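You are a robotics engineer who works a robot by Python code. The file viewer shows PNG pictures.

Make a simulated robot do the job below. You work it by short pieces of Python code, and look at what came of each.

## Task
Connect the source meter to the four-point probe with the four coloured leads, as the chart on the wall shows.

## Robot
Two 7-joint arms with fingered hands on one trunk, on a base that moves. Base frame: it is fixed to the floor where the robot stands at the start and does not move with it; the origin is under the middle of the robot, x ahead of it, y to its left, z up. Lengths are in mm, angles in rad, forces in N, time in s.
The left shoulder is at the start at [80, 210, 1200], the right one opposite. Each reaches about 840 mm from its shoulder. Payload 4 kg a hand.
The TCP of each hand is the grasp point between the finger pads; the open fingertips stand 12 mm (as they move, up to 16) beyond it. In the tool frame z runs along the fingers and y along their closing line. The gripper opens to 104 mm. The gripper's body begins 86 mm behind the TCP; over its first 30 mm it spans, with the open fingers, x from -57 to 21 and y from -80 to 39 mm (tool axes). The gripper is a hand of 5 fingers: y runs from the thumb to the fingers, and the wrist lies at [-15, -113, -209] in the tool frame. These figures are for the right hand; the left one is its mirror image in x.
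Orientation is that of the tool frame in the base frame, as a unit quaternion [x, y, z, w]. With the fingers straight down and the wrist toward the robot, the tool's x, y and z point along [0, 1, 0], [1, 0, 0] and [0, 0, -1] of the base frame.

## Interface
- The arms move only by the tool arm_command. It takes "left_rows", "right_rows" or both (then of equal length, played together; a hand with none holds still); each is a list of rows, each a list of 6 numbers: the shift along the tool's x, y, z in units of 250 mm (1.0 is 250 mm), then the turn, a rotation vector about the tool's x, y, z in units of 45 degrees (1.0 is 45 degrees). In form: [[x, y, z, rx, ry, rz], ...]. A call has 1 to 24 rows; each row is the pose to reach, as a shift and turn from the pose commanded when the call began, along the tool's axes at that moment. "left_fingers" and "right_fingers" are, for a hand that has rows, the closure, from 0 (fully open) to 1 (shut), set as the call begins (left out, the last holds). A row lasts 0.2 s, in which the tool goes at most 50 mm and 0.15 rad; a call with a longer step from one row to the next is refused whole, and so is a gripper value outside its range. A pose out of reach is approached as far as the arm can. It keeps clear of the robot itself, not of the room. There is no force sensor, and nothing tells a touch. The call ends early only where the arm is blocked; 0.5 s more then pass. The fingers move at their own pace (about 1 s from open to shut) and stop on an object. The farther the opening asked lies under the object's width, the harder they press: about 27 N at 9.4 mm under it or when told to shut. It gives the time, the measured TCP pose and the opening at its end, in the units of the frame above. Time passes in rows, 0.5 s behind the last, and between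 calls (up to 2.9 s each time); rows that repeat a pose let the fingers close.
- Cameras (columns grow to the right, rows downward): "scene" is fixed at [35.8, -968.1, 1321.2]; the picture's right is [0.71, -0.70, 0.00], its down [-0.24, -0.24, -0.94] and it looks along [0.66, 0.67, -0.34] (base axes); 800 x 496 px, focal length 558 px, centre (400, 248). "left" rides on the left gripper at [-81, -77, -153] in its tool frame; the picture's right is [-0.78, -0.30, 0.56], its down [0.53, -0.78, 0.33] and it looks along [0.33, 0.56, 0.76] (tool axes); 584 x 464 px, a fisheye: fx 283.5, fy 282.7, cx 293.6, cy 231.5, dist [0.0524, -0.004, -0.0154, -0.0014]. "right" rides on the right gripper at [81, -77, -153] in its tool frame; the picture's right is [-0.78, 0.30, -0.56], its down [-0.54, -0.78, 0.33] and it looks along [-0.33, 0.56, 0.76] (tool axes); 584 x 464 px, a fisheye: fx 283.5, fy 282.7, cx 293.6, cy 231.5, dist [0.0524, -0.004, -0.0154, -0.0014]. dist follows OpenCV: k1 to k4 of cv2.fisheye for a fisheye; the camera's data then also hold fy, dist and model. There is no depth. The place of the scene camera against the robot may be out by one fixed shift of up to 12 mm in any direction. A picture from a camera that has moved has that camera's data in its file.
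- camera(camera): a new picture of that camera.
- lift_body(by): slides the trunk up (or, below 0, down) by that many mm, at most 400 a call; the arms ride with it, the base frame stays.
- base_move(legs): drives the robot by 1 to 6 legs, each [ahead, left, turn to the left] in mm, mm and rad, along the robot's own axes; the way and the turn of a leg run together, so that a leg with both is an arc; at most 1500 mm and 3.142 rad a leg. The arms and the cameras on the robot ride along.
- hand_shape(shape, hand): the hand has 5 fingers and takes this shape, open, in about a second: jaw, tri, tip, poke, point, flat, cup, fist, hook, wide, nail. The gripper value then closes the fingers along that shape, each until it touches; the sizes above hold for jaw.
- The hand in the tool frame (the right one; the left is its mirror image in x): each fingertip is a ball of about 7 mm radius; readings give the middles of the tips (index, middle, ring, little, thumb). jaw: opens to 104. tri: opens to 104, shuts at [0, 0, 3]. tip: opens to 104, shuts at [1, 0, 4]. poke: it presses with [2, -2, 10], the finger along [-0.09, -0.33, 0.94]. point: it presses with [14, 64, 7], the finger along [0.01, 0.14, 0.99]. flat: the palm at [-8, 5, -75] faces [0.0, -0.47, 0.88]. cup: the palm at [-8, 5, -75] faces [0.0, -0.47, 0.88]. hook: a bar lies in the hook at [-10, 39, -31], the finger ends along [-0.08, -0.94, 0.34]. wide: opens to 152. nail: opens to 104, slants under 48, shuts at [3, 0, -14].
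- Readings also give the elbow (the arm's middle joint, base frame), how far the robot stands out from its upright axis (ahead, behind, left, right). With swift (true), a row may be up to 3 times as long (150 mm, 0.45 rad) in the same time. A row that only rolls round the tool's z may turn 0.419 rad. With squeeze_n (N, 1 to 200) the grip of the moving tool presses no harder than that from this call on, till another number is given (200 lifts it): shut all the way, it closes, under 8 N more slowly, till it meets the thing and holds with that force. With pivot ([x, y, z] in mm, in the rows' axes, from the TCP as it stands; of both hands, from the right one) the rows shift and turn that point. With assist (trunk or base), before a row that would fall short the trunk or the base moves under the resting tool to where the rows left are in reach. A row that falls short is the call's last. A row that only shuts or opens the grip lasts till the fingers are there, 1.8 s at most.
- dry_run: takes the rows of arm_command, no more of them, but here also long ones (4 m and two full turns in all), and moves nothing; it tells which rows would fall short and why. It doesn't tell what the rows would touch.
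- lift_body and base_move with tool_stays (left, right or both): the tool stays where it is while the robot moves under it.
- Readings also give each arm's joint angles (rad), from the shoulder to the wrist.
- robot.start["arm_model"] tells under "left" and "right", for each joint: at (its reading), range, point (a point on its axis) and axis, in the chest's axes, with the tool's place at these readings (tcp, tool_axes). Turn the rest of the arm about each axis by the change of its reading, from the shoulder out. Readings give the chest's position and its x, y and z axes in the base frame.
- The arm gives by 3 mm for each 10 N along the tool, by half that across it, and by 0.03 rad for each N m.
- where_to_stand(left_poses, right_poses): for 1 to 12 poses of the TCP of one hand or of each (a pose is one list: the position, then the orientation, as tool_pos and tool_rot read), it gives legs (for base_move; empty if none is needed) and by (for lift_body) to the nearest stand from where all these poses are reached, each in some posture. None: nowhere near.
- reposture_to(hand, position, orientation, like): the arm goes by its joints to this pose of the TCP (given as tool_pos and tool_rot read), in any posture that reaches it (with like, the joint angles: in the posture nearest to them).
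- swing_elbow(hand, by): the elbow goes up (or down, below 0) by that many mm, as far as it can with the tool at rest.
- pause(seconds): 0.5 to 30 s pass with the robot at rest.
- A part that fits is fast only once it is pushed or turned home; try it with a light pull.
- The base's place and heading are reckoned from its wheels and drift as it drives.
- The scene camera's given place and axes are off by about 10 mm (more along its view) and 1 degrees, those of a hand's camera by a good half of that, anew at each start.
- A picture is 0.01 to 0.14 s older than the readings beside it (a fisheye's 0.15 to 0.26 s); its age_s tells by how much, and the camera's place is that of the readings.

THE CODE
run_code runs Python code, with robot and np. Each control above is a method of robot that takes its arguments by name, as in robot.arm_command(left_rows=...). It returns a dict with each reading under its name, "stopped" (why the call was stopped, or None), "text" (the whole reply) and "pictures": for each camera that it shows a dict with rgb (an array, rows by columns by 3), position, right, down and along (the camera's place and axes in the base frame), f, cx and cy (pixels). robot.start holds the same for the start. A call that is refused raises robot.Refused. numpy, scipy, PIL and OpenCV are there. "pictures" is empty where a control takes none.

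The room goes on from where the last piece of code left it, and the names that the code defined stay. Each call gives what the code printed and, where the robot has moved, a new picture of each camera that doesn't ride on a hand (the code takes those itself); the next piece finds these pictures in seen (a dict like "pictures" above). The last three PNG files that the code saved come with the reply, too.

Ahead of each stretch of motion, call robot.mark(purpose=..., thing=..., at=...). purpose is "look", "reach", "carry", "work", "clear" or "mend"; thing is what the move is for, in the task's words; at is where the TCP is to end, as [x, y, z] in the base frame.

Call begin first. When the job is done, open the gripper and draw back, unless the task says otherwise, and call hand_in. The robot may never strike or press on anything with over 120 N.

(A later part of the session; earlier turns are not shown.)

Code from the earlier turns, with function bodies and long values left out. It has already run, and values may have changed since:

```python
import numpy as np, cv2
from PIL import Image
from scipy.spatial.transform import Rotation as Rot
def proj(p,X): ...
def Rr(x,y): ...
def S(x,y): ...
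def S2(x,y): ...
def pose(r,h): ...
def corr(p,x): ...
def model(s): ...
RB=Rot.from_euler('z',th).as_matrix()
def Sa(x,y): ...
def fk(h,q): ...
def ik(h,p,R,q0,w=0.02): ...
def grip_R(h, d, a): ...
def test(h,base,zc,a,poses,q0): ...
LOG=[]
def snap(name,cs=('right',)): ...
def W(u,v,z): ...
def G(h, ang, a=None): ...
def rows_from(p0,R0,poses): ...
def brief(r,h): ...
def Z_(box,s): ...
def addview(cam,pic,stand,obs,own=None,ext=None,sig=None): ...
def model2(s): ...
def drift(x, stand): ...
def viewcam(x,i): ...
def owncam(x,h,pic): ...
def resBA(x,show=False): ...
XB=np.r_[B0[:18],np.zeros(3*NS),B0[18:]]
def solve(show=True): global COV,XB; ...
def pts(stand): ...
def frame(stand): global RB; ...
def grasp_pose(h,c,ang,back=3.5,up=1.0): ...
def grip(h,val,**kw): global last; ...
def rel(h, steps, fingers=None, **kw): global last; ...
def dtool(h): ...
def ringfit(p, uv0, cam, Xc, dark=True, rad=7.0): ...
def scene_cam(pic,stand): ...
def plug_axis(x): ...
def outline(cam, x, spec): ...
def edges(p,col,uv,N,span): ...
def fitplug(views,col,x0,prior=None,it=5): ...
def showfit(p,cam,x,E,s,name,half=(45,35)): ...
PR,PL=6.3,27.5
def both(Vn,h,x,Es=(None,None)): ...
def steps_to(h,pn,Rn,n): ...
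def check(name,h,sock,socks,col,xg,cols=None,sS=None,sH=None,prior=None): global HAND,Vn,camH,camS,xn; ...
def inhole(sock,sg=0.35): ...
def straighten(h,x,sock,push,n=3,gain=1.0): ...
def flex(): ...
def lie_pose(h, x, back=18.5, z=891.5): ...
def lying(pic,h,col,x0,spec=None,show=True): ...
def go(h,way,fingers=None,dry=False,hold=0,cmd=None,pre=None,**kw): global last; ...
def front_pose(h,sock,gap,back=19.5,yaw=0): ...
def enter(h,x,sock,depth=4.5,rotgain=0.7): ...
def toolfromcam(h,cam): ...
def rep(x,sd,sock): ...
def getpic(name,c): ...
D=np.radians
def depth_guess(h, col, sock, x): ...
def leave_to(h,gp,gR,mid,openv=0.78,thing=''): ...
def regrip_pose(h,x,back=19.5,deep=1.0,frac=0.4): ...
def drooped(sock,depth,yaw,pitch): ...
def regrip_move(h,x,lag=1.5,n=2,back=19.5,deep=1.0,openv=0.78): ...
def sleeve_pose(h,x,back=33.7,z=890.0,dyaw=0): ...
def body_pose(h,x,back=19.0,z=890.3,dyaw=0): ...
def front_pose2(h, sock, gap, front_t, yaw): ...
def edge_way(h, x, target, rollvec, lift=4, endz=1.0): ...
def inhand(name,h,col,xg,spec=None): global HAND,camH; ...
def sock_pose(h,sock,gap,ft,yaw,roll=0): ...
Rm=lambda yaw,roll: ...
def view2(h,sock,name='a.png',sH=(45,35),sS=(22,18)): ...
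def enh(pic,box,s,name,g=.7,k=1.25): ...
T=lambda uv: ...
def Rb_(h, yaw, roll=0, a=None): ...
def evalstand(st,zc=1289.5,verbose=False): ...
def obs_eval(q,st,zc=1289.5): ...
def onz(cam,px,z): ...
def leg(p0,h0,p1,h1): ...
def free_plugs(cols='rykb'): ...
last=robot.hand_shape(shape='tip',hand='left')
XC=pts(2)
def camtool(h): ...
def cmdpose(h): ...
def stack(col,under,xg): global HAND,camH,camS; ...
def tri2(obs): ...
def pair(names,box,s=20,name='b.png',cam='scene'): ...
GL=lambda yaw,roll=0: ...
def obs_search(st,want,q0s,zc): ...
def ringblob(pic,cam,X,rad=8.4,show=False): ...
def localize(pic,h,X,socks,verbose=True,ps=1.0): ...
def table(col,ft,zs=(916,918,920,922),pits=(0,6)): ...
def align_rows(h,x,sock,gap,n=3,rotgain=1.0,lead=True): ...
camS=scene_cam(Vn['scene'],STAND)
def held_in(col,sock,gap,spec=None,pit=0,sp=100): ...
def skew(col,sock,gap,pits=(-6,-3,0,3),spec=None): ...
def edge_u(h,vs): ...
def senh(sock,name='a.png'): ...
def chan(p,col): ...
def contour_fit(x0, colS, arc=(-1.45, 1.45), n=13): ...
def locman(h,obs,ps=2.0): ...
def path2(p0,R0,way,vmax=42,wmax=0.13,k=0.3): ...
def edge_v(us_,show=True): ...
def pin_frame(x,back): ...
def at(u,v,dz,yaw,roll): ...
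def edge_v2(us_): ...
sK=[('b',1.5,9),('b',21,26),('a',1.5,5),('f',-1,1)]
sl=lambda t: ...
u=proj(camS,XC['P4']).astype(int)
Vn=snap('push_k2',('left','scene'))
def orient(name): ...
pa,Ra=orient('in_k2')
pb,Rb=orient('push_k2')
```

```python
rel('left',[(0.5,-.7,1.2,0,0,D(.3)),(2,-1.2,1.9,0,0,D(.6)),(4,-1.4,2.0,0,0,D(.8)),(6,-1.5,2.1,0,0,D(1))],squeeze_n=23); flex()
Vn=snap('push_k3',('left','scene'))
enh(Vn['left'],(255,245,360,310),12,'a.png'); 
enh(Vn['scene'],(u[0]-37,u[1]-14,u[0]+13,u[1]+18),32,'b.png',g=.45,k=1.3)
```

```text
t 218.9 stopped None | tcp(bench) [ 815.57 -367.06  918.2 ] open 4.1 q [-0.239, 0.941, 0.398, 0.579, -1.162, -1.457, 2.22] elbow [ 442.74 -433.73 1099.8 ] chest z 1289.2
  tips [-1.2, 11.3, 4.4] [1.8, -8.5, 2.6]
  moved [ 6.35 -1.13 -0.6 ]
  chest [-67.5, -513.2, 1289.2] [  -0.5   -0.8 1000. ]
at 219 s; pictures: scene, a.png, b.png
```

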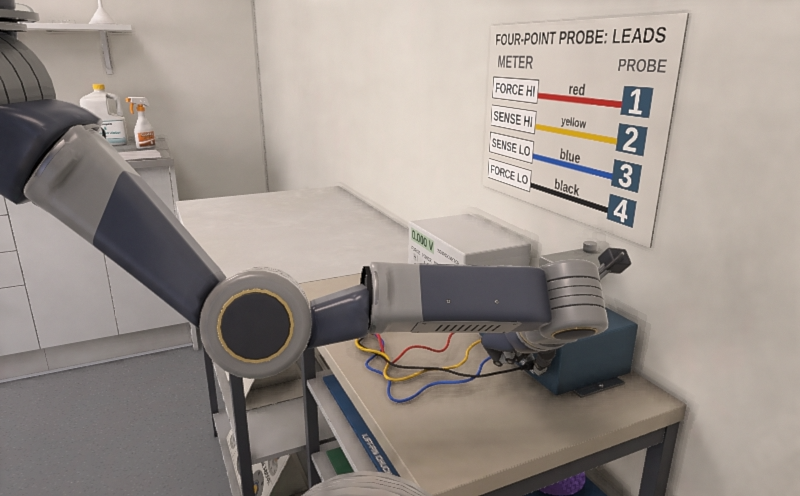

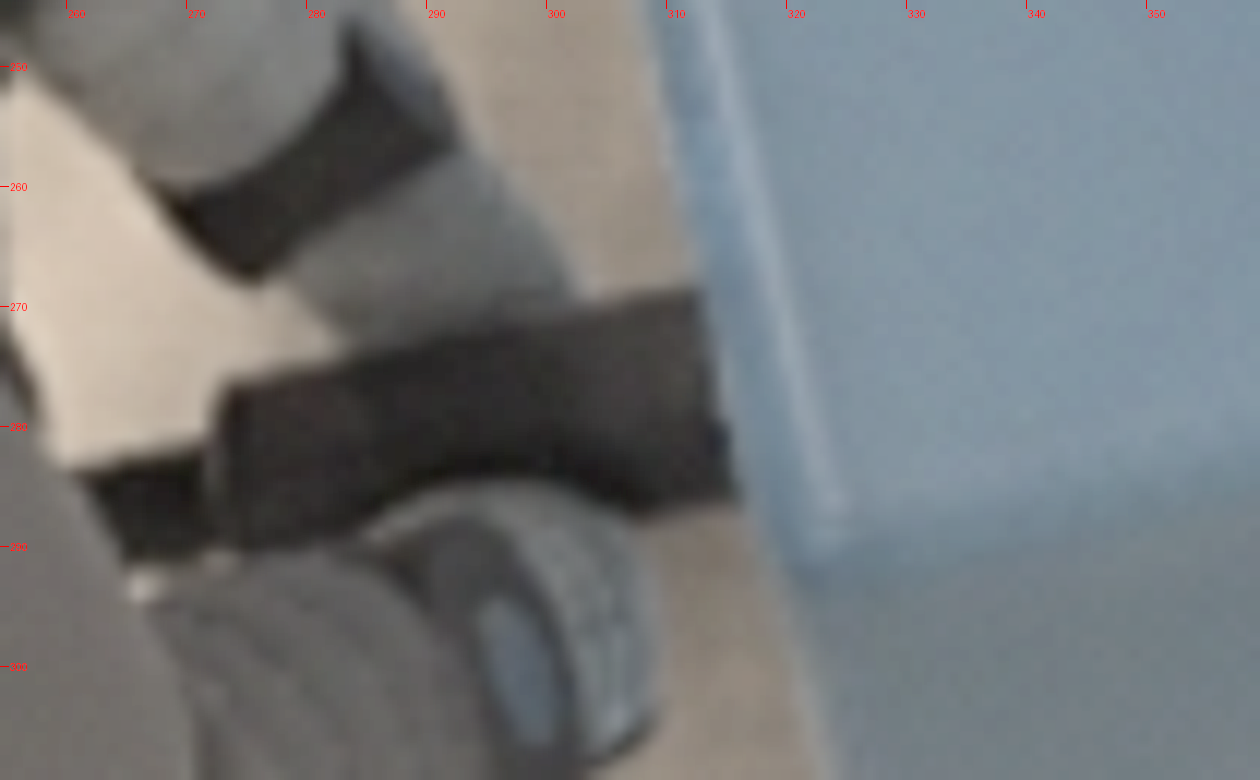

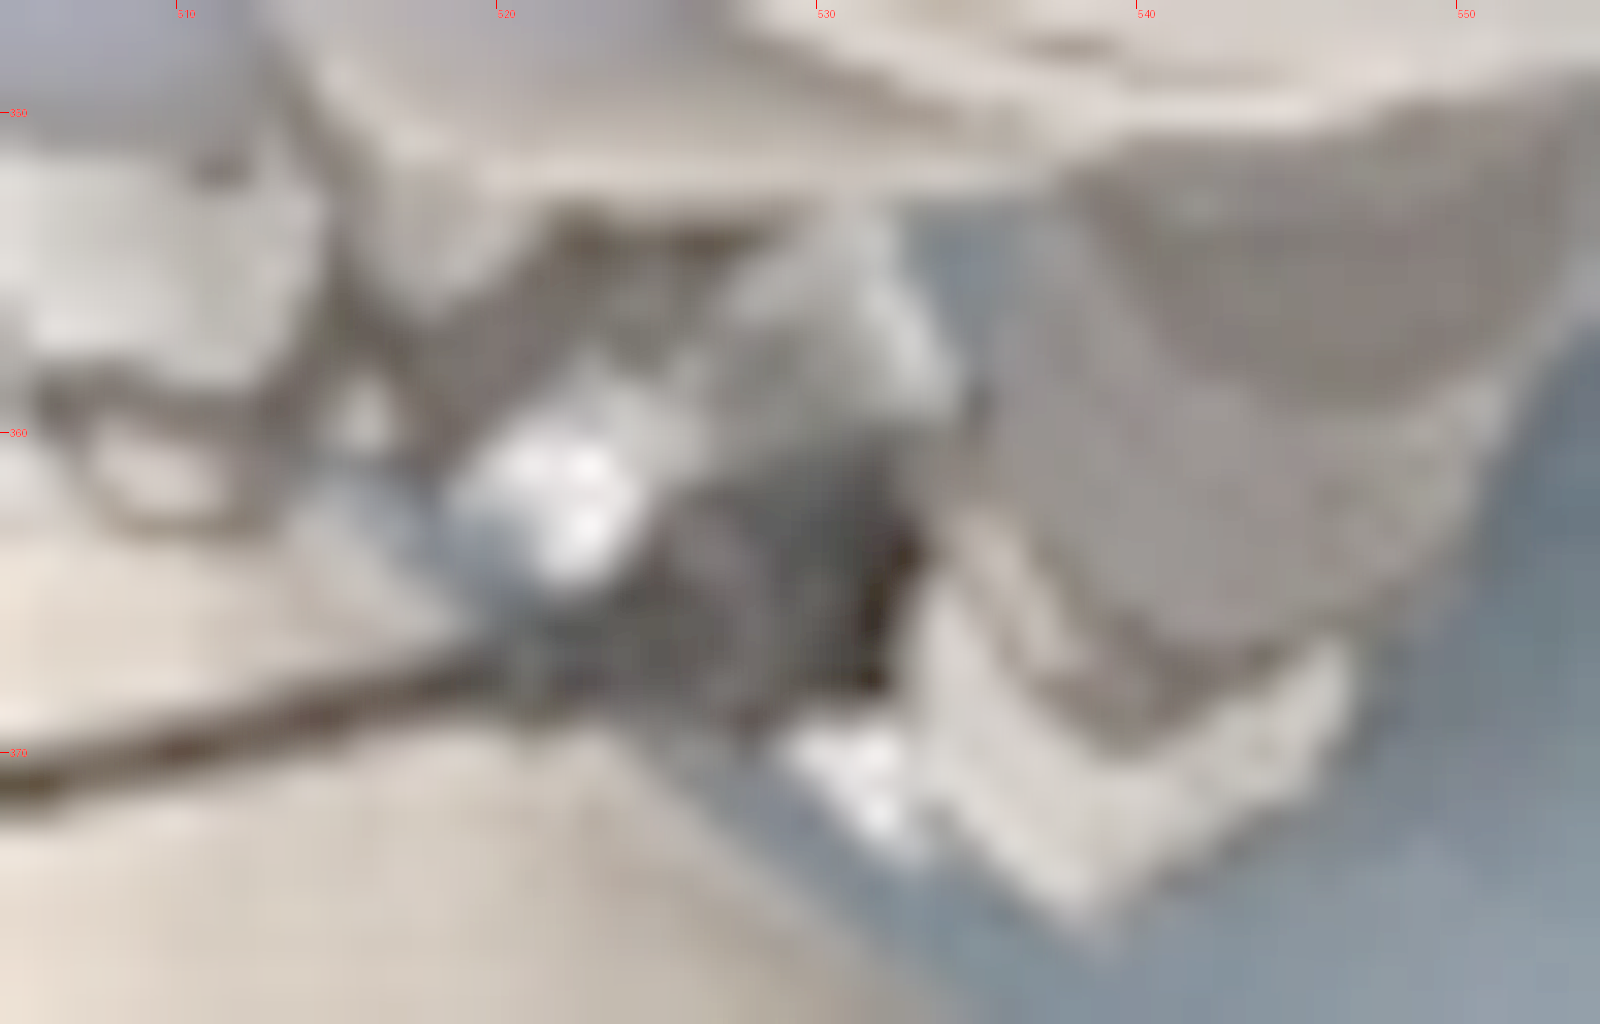

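```python
rel('left',[(1.5,0,.1),(3,-.1,.2)],squeeze_n=23); flex()
Vn=snap('push_k4',('left','scene'))
pair(['push_k3','push_k4'],(255,195,340,305),8,'a.png','left')
pair(['push_k3','push_k4'],(510,352,550,378),20,'b.png','scene')
```

```text
t 219.7 stopped None | tcp(bench) [ 818.26 -367.16  921.4 ] open 3.7 q [-0.23, 0.955, 0.396, 0.555, -1.164, -1.454, 2.227] elbow [ 442.2  -434.88 1100.  ] chest z 1289.2
  tips [-1.2, 11.3, 4.4] [3.9, -9.0, 1.4]
  moved [ 2.69 -0.1   3.2 ]
  chest [-68.0, -513.2, 1289.2] [  -0.8   -0.9 1000. ]
at 220 s; pictures: scene, a.png, b.png
```

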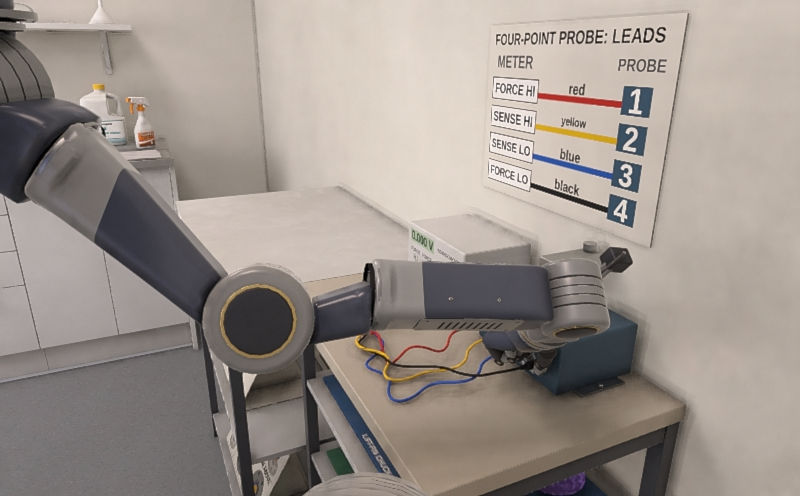

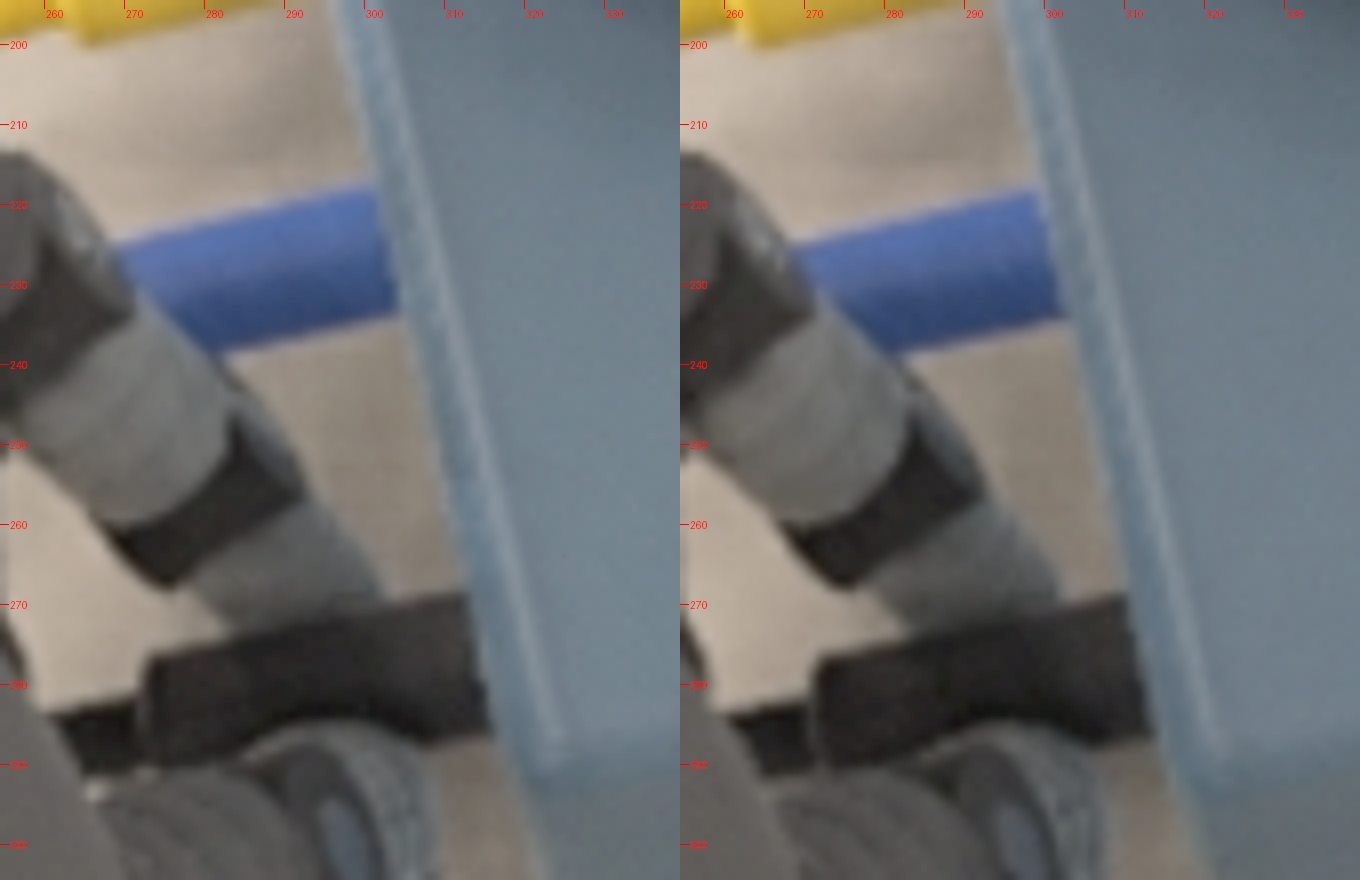

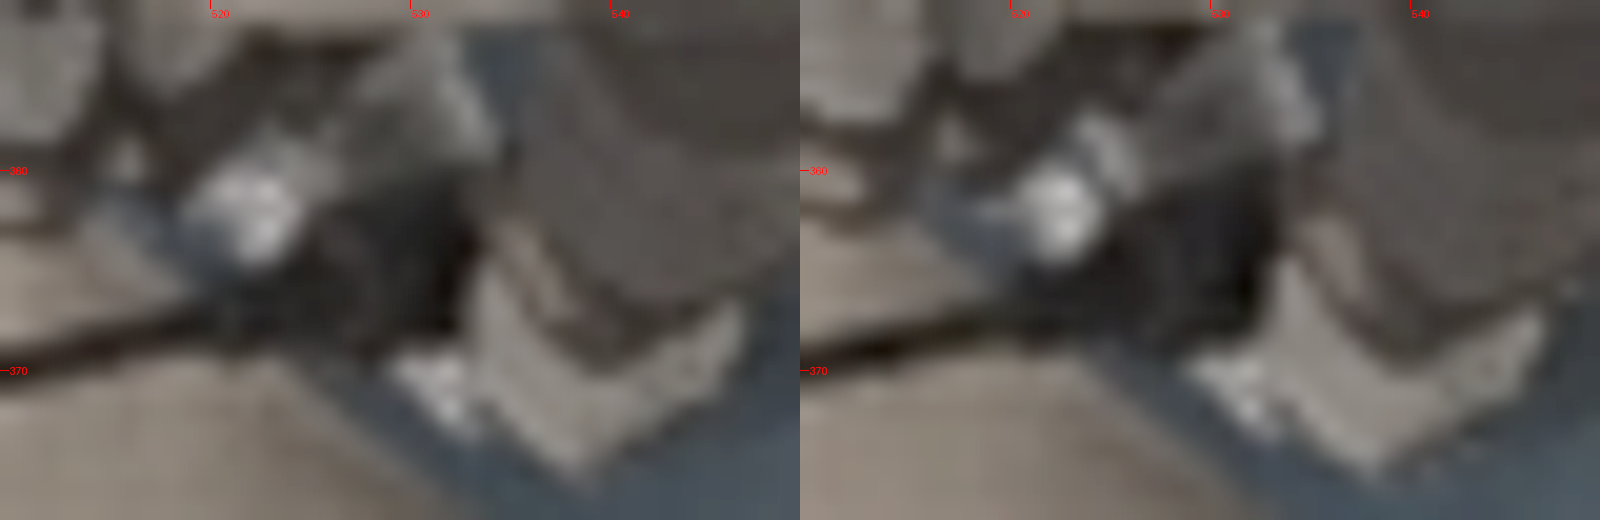

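```python
robot.mark(purpose='work',thing='light pull on the black plug in probe socket 4',at=list(map(float,pose(last,'left')[0]+RB@[-5,0,0])))
rel('left',[(-5,.4,-.3,0,0,D(-.5)),(-10,.8,-.6,0,0,D(-1)),(-14,1.1,-.8,0,0,D(-1.3))],squeeze_n=16); flex()
Vn=snap('pull_k2',('left','scene'))
enh(Vn['left'],(245,125,345,320),6,'a.png')
enh(Vn['scene'],(u[0]-37,u[1]-14,u[0]+13,u[1]+18),32,'b.png',g=.45,k=1.3)
```

```text
t 220.6 stopped None | tcp(bench) [ 815.14 -367.64  920.  ] open 3.7 q [-0.264, 0.881, 0.398, 0.693, -1.147, -1.449, 2.175] elbow [ 425.31 -433.38 1085.1 ] chest z 1290.3
  tips [-2.3, 10.4, 4.7] [0.8, -11.4, 1.1]
  moved [-3.12 -0.48 -1.4 ]
  chest [-62.5, -514.4, 1290.3] [   3.    -2.1 1000. ]
at 221 s; pictures: scene, a.png, b.png
```

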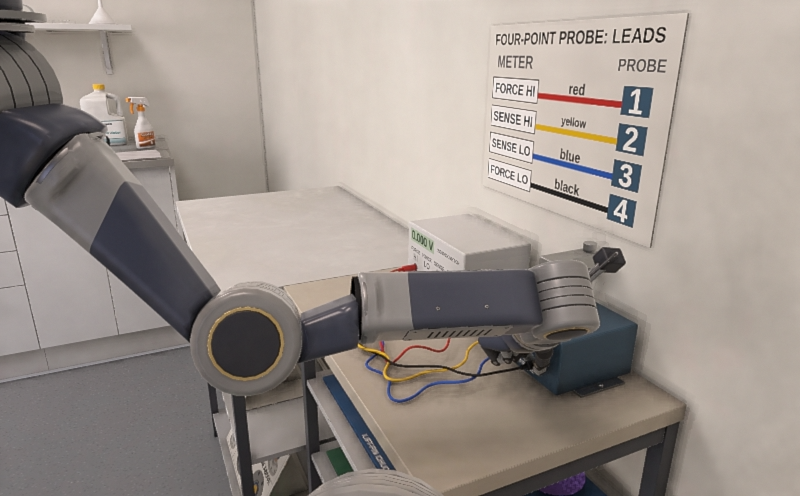

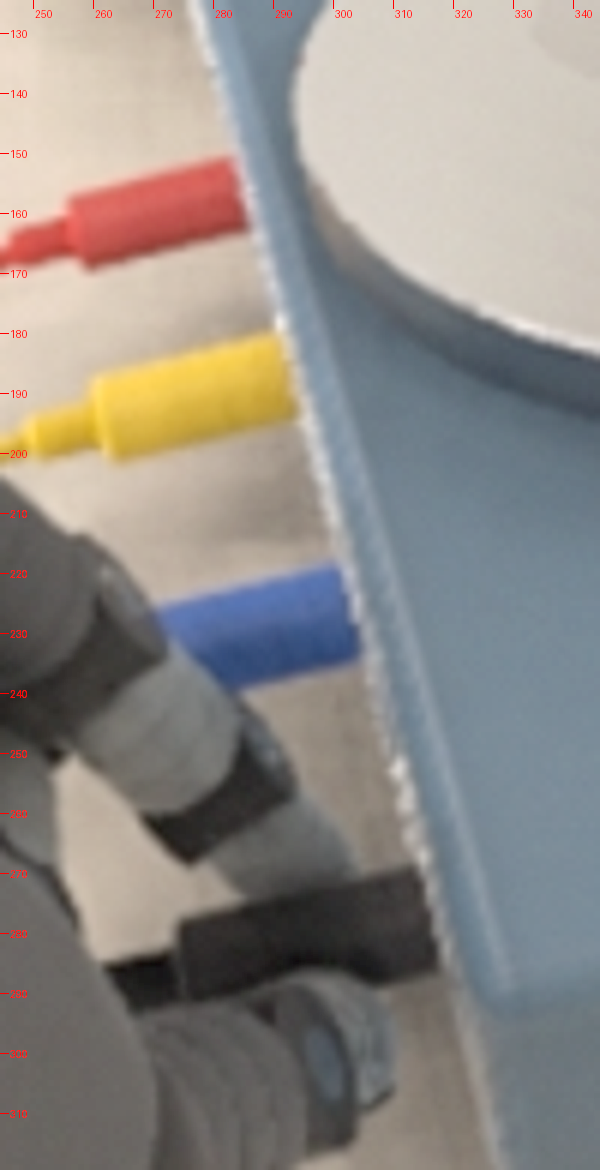

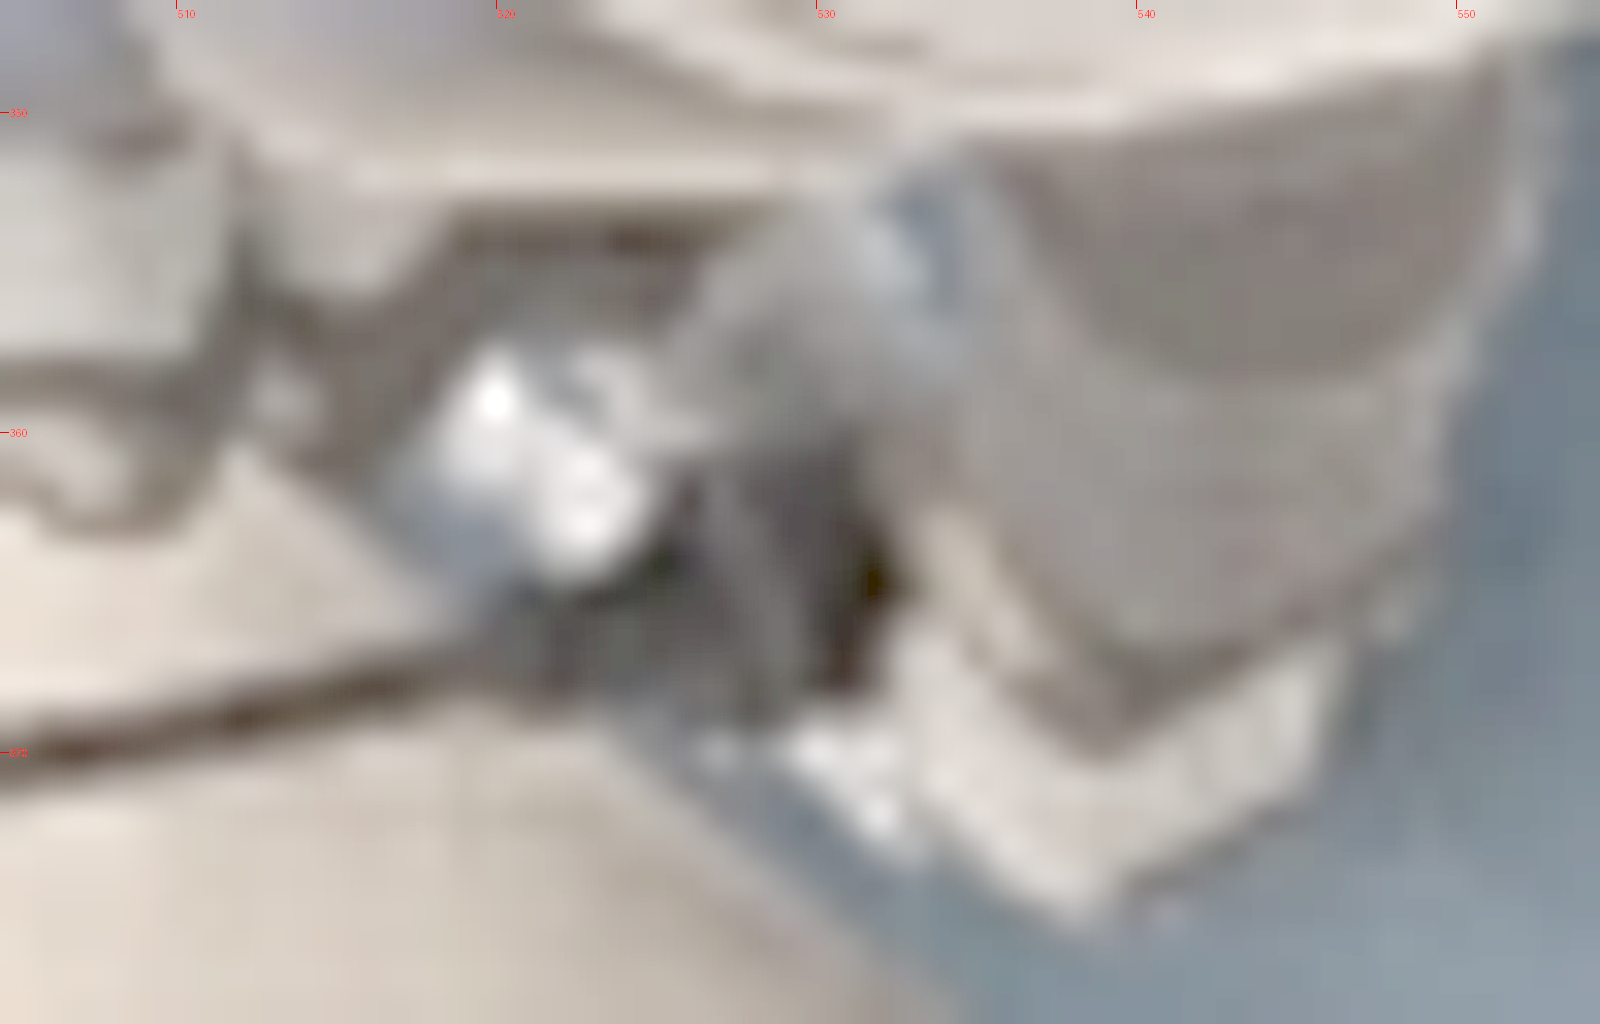

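```python
p0,R0=camtool('left'); p0=p0+RB@[-4,0,0]; print(p0@RB)
pF,RF=W(570,-385,985),GL(-40,0)
sl=lambda t:Rot.from_rotvec(Rot.from_matrix(RF@R0.T).as_rotvec()*t).as_matrix()@R0
w1=[(p0+RB@[-10,0,30],R0),(p0+RB@[-50,-4,55],sl(.12))]
w2=[(pF,RF)]
go('left',w1+w2,cmd=(p0,R0),pre=[(p0,R0)]*2,dry=True)
print(proj(camS,pF))
```

```text
[ 810.74 -366.34  920.21]
10 every row is in reach
left fingertips at the last pose, as now bent (base frame): [[418.0, -554.0, 982.0], [388.0, -527.0, 1033.0], [377.0, -511.0, 1032.0], [370.0, -501.0, 1030.0], [398.0, -561.0, 983.0]]
[371.61 369.03]
at 221 s; pictures: scene
```

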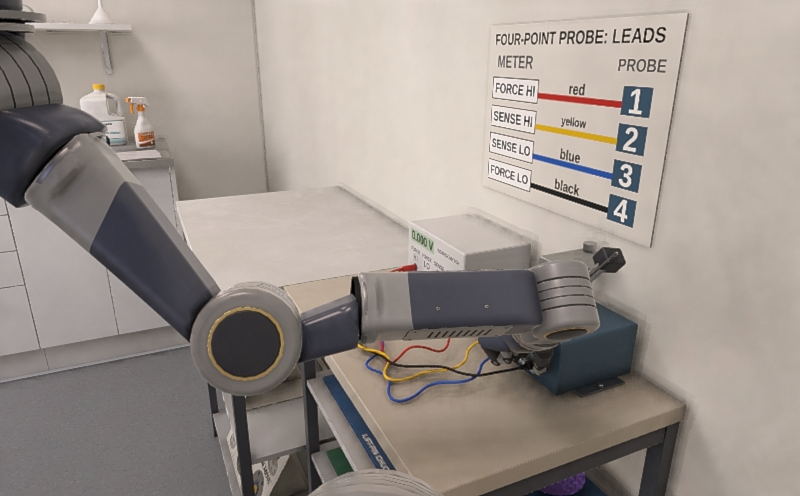

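```python
robot.mark(purpose='clear',thing='black plug in probe socket 4',at=list(map(float,pF)))
go('left',w1,cmd=(p0,R0),pre=[(p0,R0)]*2,fingers=0.76,vmax=30)
go('left',w2,cmd=w1[-1],fingers=0.0); flex()
Vn=snap('final',('left','scene'))
enh(Vn['scene'],(385,225,565,385),8,'a.png')
Image.fromarray(Vn['left']['rgb']).resize((1460,1160),Image.LANCZOS).save('b.png')
enh(Vn['scene'],(462,300,557,380),15,'c.png')
```

```text
t 222.9 stopped None | tcp(bench) [ 760.95 -371.73  976.7 ] open 23.9 q [-0.393, 0.703, 0.401, 1.196, -1.07, -1.59, 1.869] elbow [ 377.87 -433.78 1050.5 ] chest z 1290.6
  tips [-1.3, 20.8, 3.7] [0.6, -20.5, 3.4]
  rows 5 err [ 0.21 -1.39  1.49] [0.06 0.3  0.09]
t 224.8 stopped None | tcp(bench) [ 572.85 -387.72  986.3 ] open 99.9 q [-0.576, -0.113, 0.36, 2.222, -0.49, -1.52, 1.388] elbow [ 197.73 -289.42  990.8 ] chest z 1290.6
  tips [0.2, 54.8, 4.0] [0.3, -60.3, 1.7]
  rows 6 err [ 2.85 -2.72  1.3 ] [0.16 0.33 0.24]
  chest [-65.5, -515.2, 1290.6] [   1.3   -1.4 1000. ]
at 225 s; pictures: scene, a.png, b.png, c.png
```

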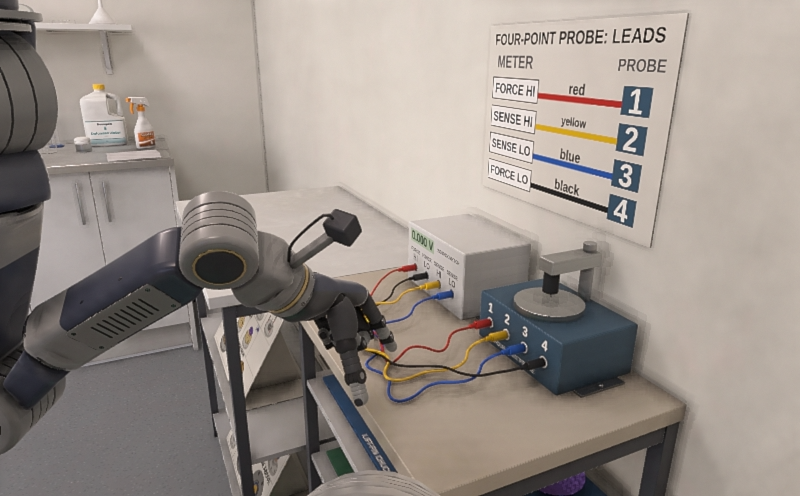

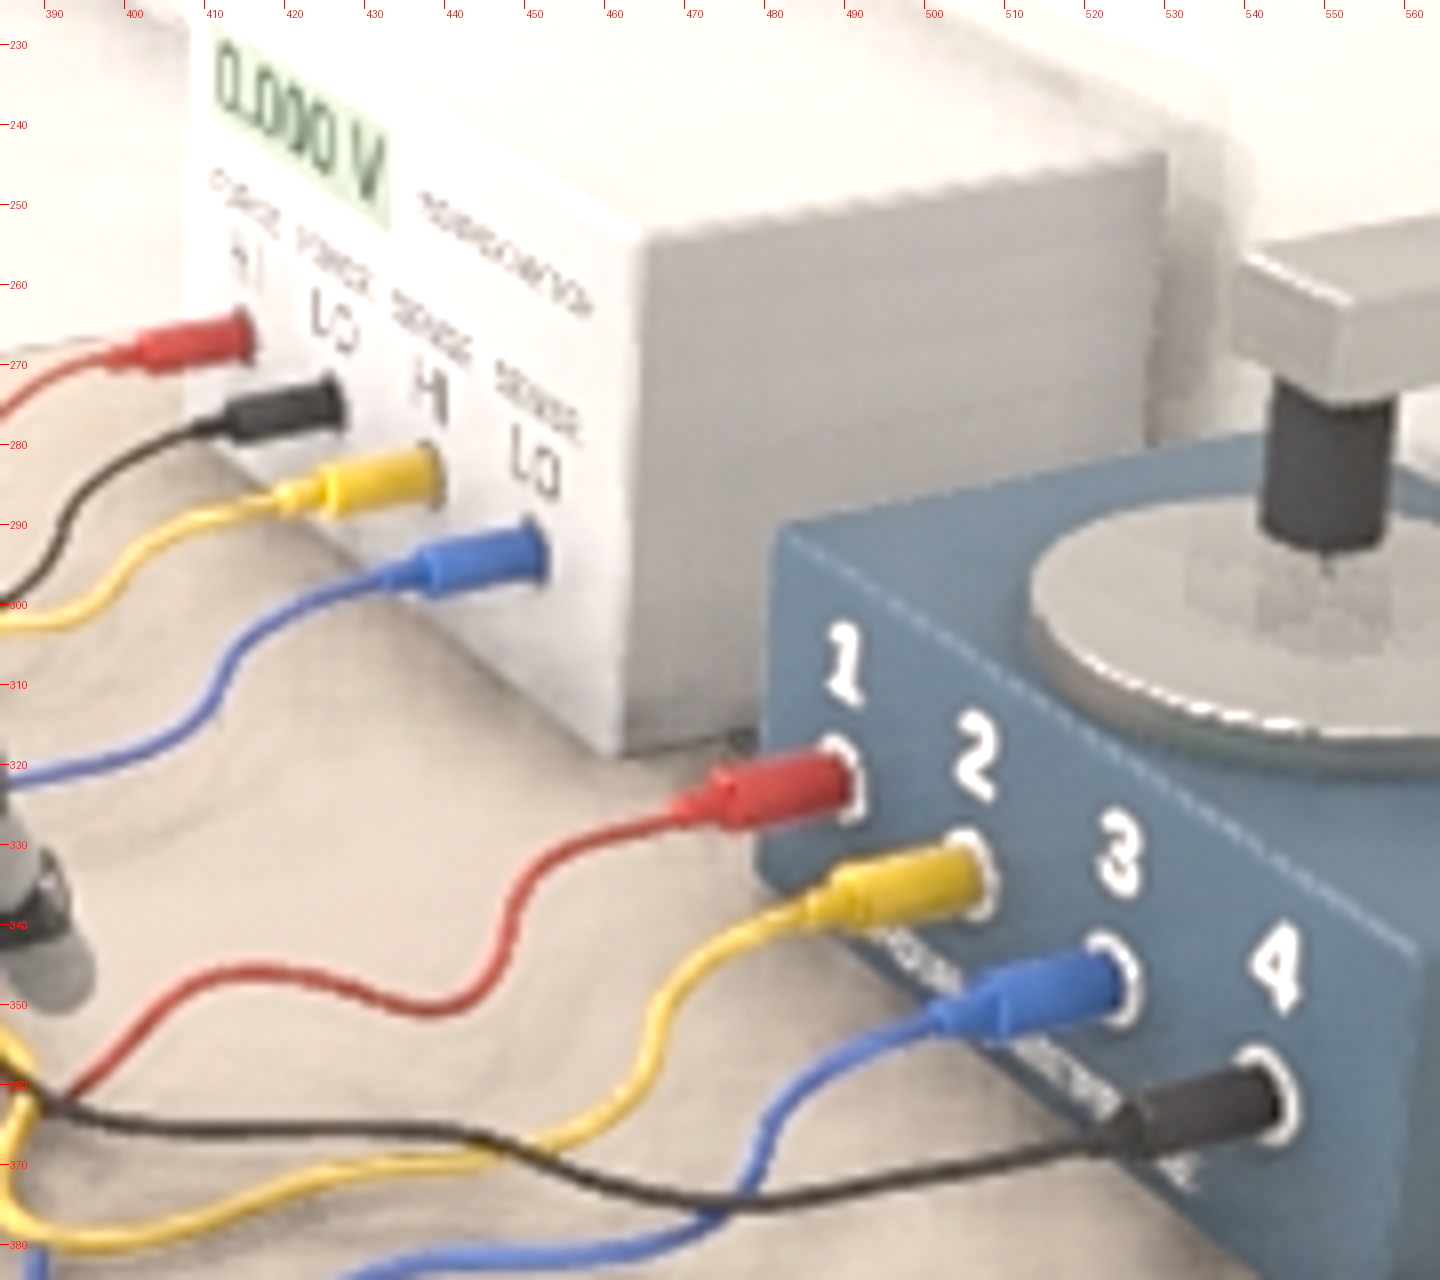

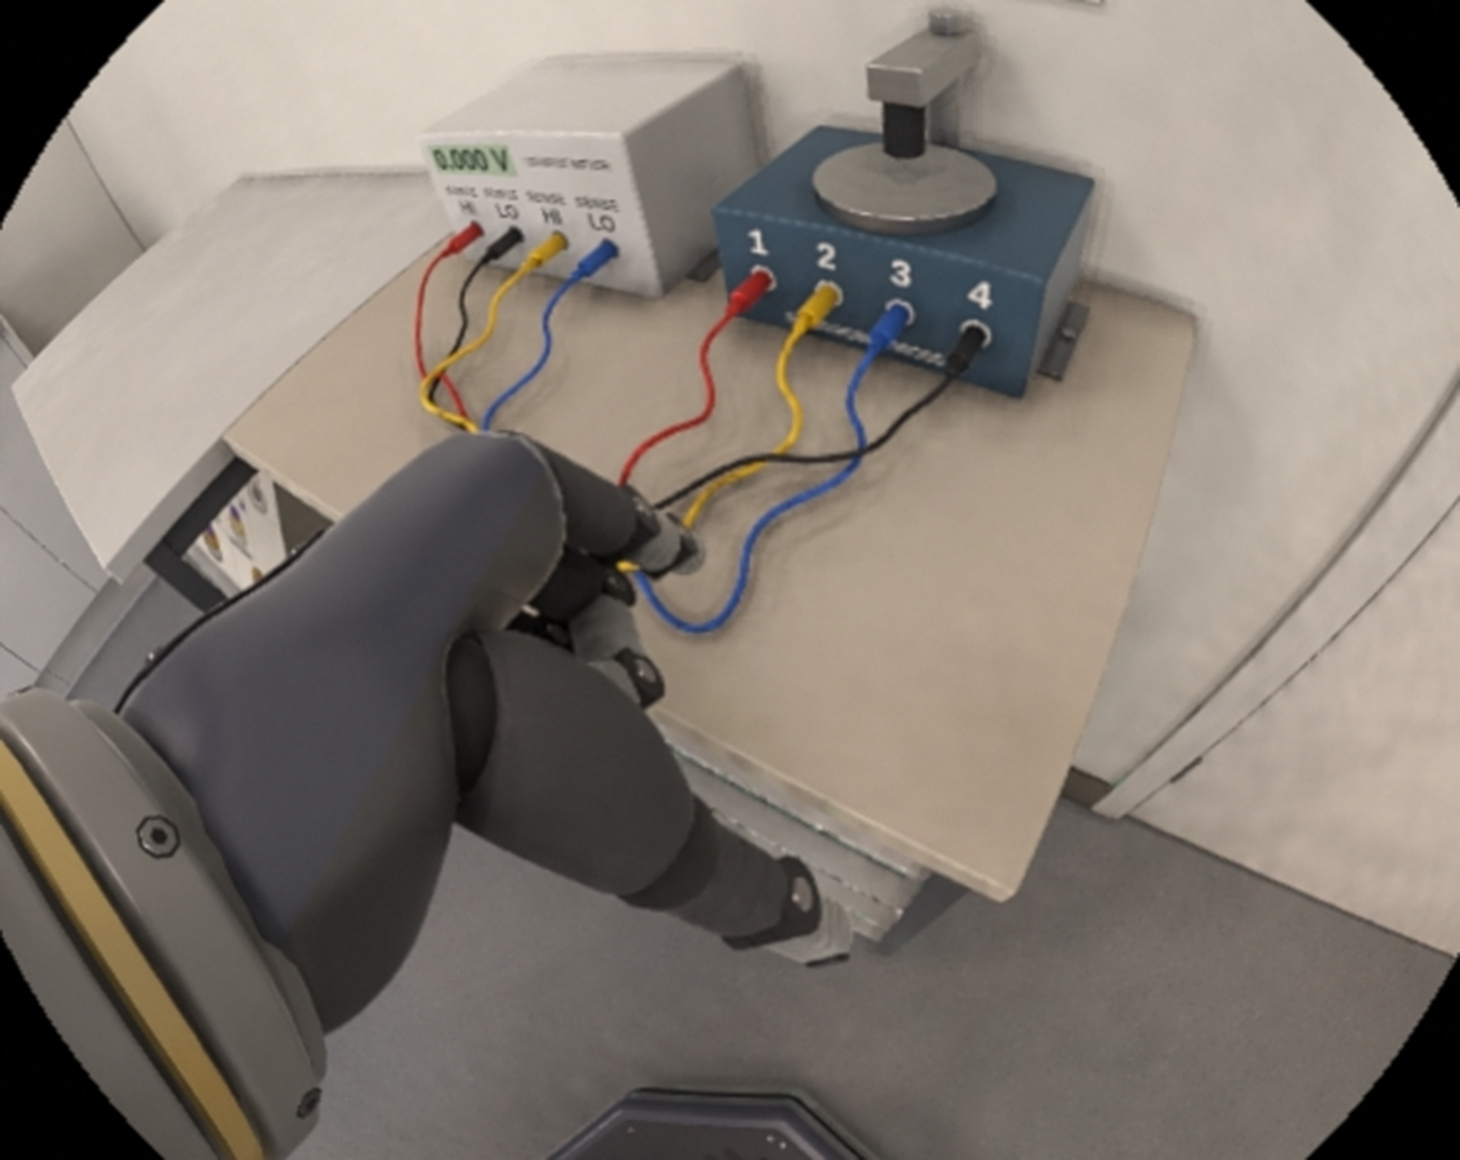

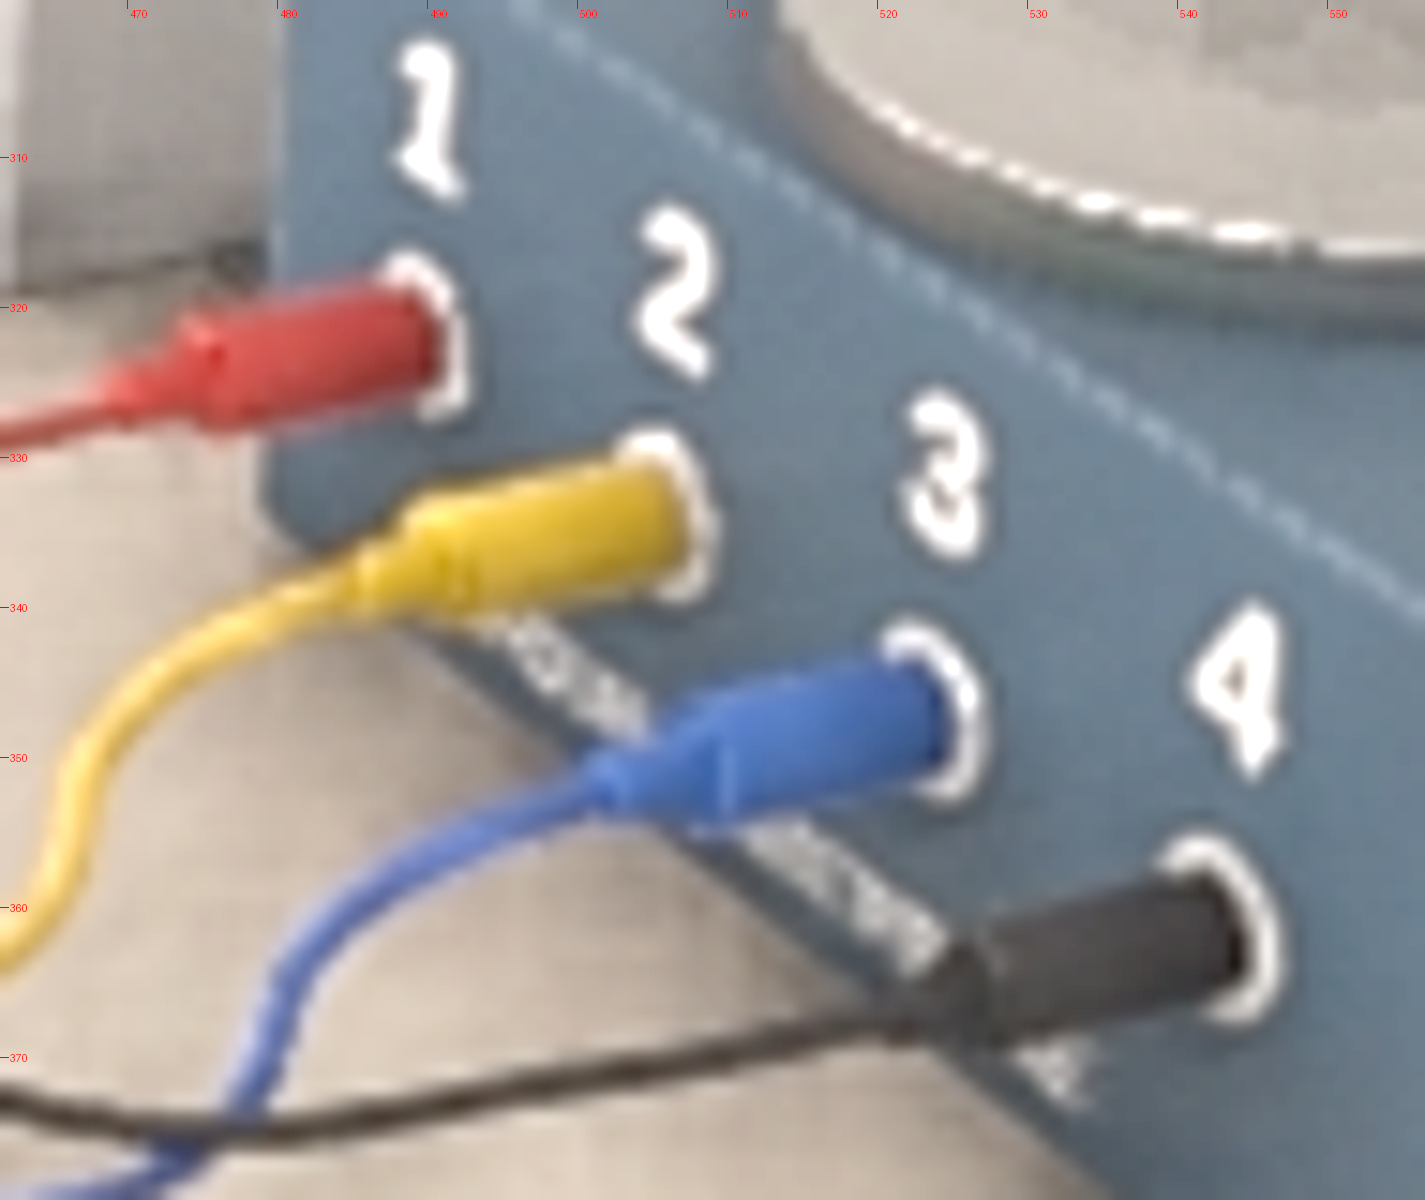

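```python
print([n for n,c,p,r in LOG if c=='scene'][-48:])
def sc(name): return [l for l in LOG if l[0]==name and l[1]=='scene'][-1][2]['rgb']
box=(395,258,458,304)
ims=[Image.fromarray(sc(n)).crop(box).resize(((box[2]-box[0])*12,(box[3]-box[1])*12),Image.BICUBIC) for n in ('hov_r2','final')]
im=Image.new('RGB',(ims[0].width*2,ims[0].height)); im.paste(ims[0],(0,0)); im.paste(ims[1],(ims[0].width,0)); im.save('a.png')
for s,col in (('P1','r'),('P2','y'),('P3','b'),('P4','k')):
    x0=np.r_[XC[s]@RB,0,0]; s0=XC[s]@RB
    y,sd,Es,f=fitplug([(Vn['scene'],camS,[('a',4,26),('b',4,26),('f',-1,1)],0.4,1.5)],col,x0,prior=lambda y:[(y[1]-s0[1])*10,(y[2]-s0[2])*3,y[3]*100]); print(s,'gap mm %.1f'%(s0[0]-y[0]))
```

```text
['re_r2b', 'push_r3', 'push_r4', 're_r3', 'push_r5', 'push_r6', 'push_r7', 'pull_r3', 'hov_y2', 'pin_y2', 'edge_y3', 'edge_y4', 'edge_y5', 'pre_y2', 'in_y2', 'push_y2', 'push_y3', 'pull_y2', 'hov_b2', 'pin_b2', 'edge_b', 'edge_b2', 'edge_b3', 'pre_b2', 'in_b2', 'push_b2', 'push_b3', 'push_b4', 'push_b5', 're_b2', 'ctx0', 'ctx0', 're_b3', 'push_b6', 'push_b7', 'pull_b2', 'hov_k2', 'pin_k2', 'edge_k', 'edge_k2', 'edge_k3', 'pre_k2', 'in_k2', 'push_k2', 'push_k3', 'push_k4', 'pull_k2', 'final']
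P1 gap mm 2.1
P2 gap mm 2.2
P3 gap mm 2.8
P4 gap mm 1.1
at 225 s; pictures: a.png
```

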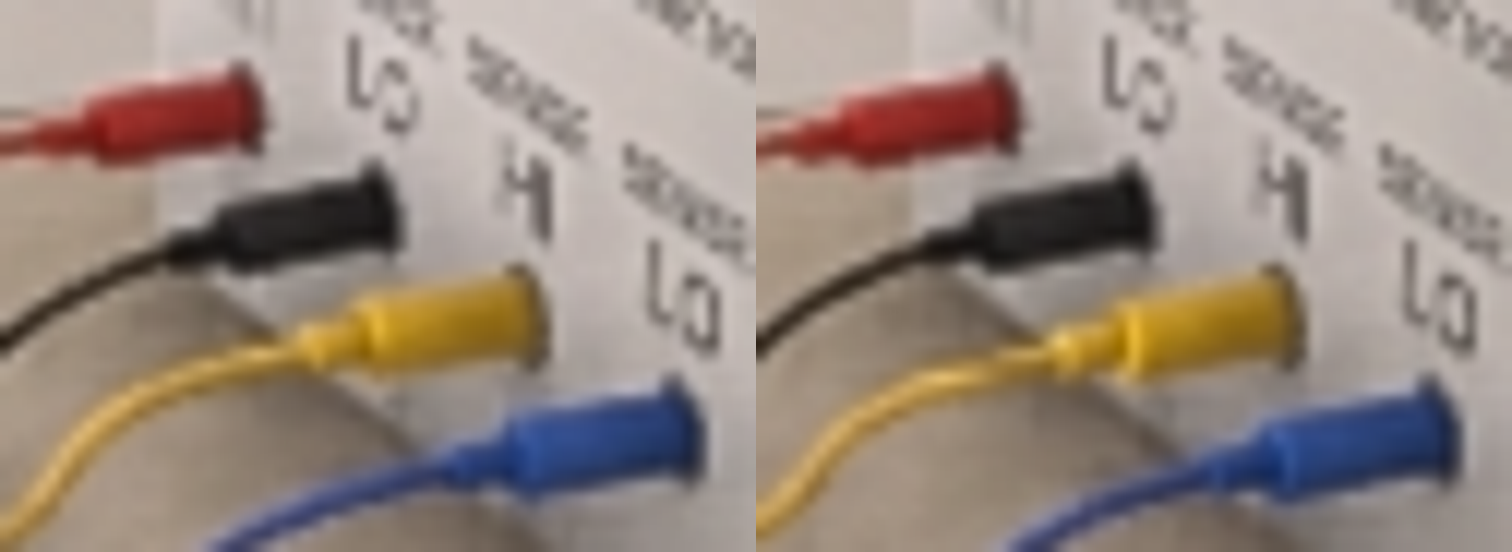

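```python
def lp(name): return [l for l in LOG if l[0]==name and l[1]=='left'][-1][2]
Vfin=Vn
for name,obs in (('pre_k2',None),('in_k2',(335.2,273.7)),('push_k2',(325.6,275.2))):
    Vn={'left':lp(name)}
    cam=localize(Vn['left'],'left',XC,['P4'],ps=1.5,verbose=False)[0] if obs is None else locman('left',{'P4':obs})
    out=[]
    for s,col in (('P1','r'),('P2','y'),('P3','b')):
        x0=np.r_[XC[s]@RB,0,0]; s0=XC[s]@RB
        y,sd,Es,f=fitplug([(Vn['left'],cam,[('a',2,14),('b',2,14),('f',-1,1)],0.3,2.0)],col,x0,prior=lambda y:[(y[2]-s0[2])*20,y[4]*500]); out.append((s,round(s0[0]-y[0],2),round(y[1]-s0[1],2)))
    print(name,out)
Vn=Vfin
enh(lp('pull_k2'),(268,145,328,295),9,'a.png')
enh(lp('push_k2'),(268,145,335,295),9,'b.png')
```

```text
pre_k2 [('P1', 0.4, 1.59), ('P2', 0.43, 0.88), ('P3', 0.91, 0.21)]
in_k2 [('P1', 0.66, 2.57), ('P2', 0.56, 1.67), ('P3', 0.86, 1.07)]
push_k2 [('P1', 0.6, 0.77), ('P2', 0.45, 0.38), ('P3', 0.53, 0.23)]
at 225 s; pictures: a.png, b.png
```

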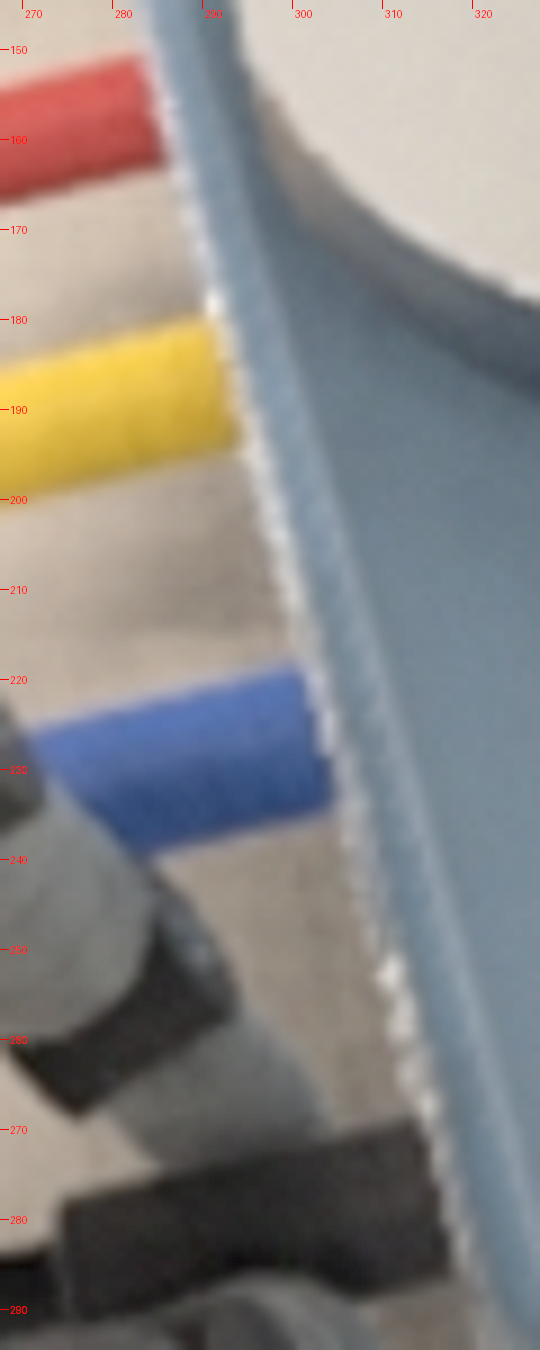

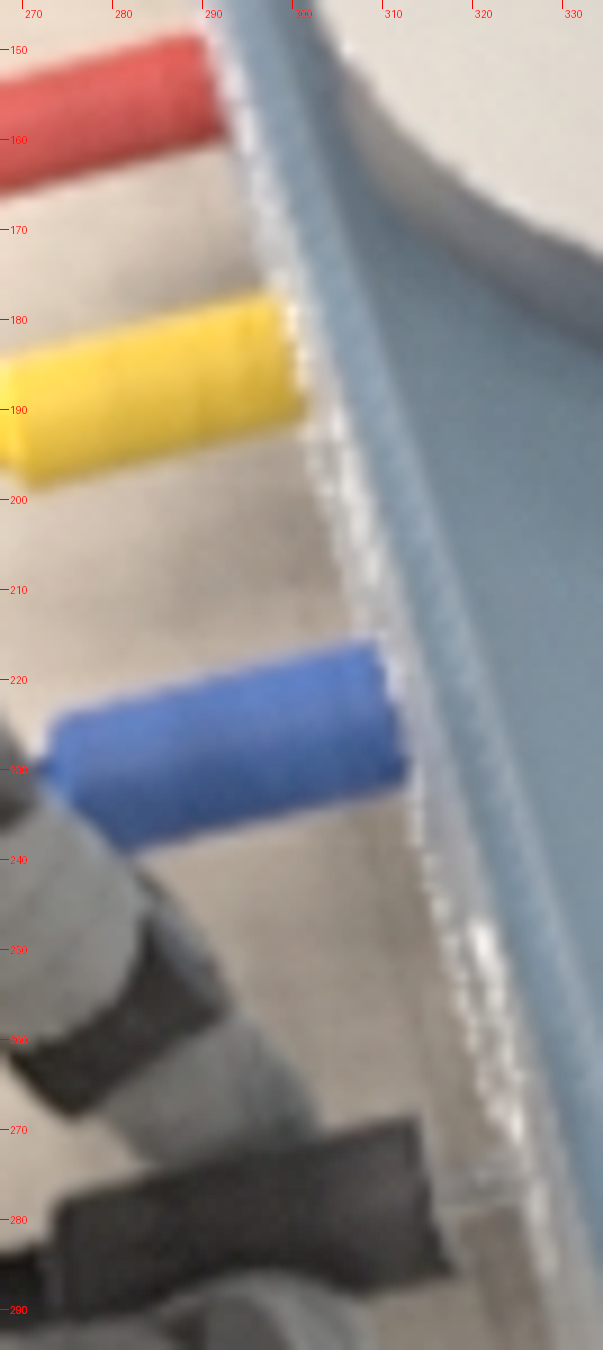

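Request:
hand_in()

```text
Handed in.
```

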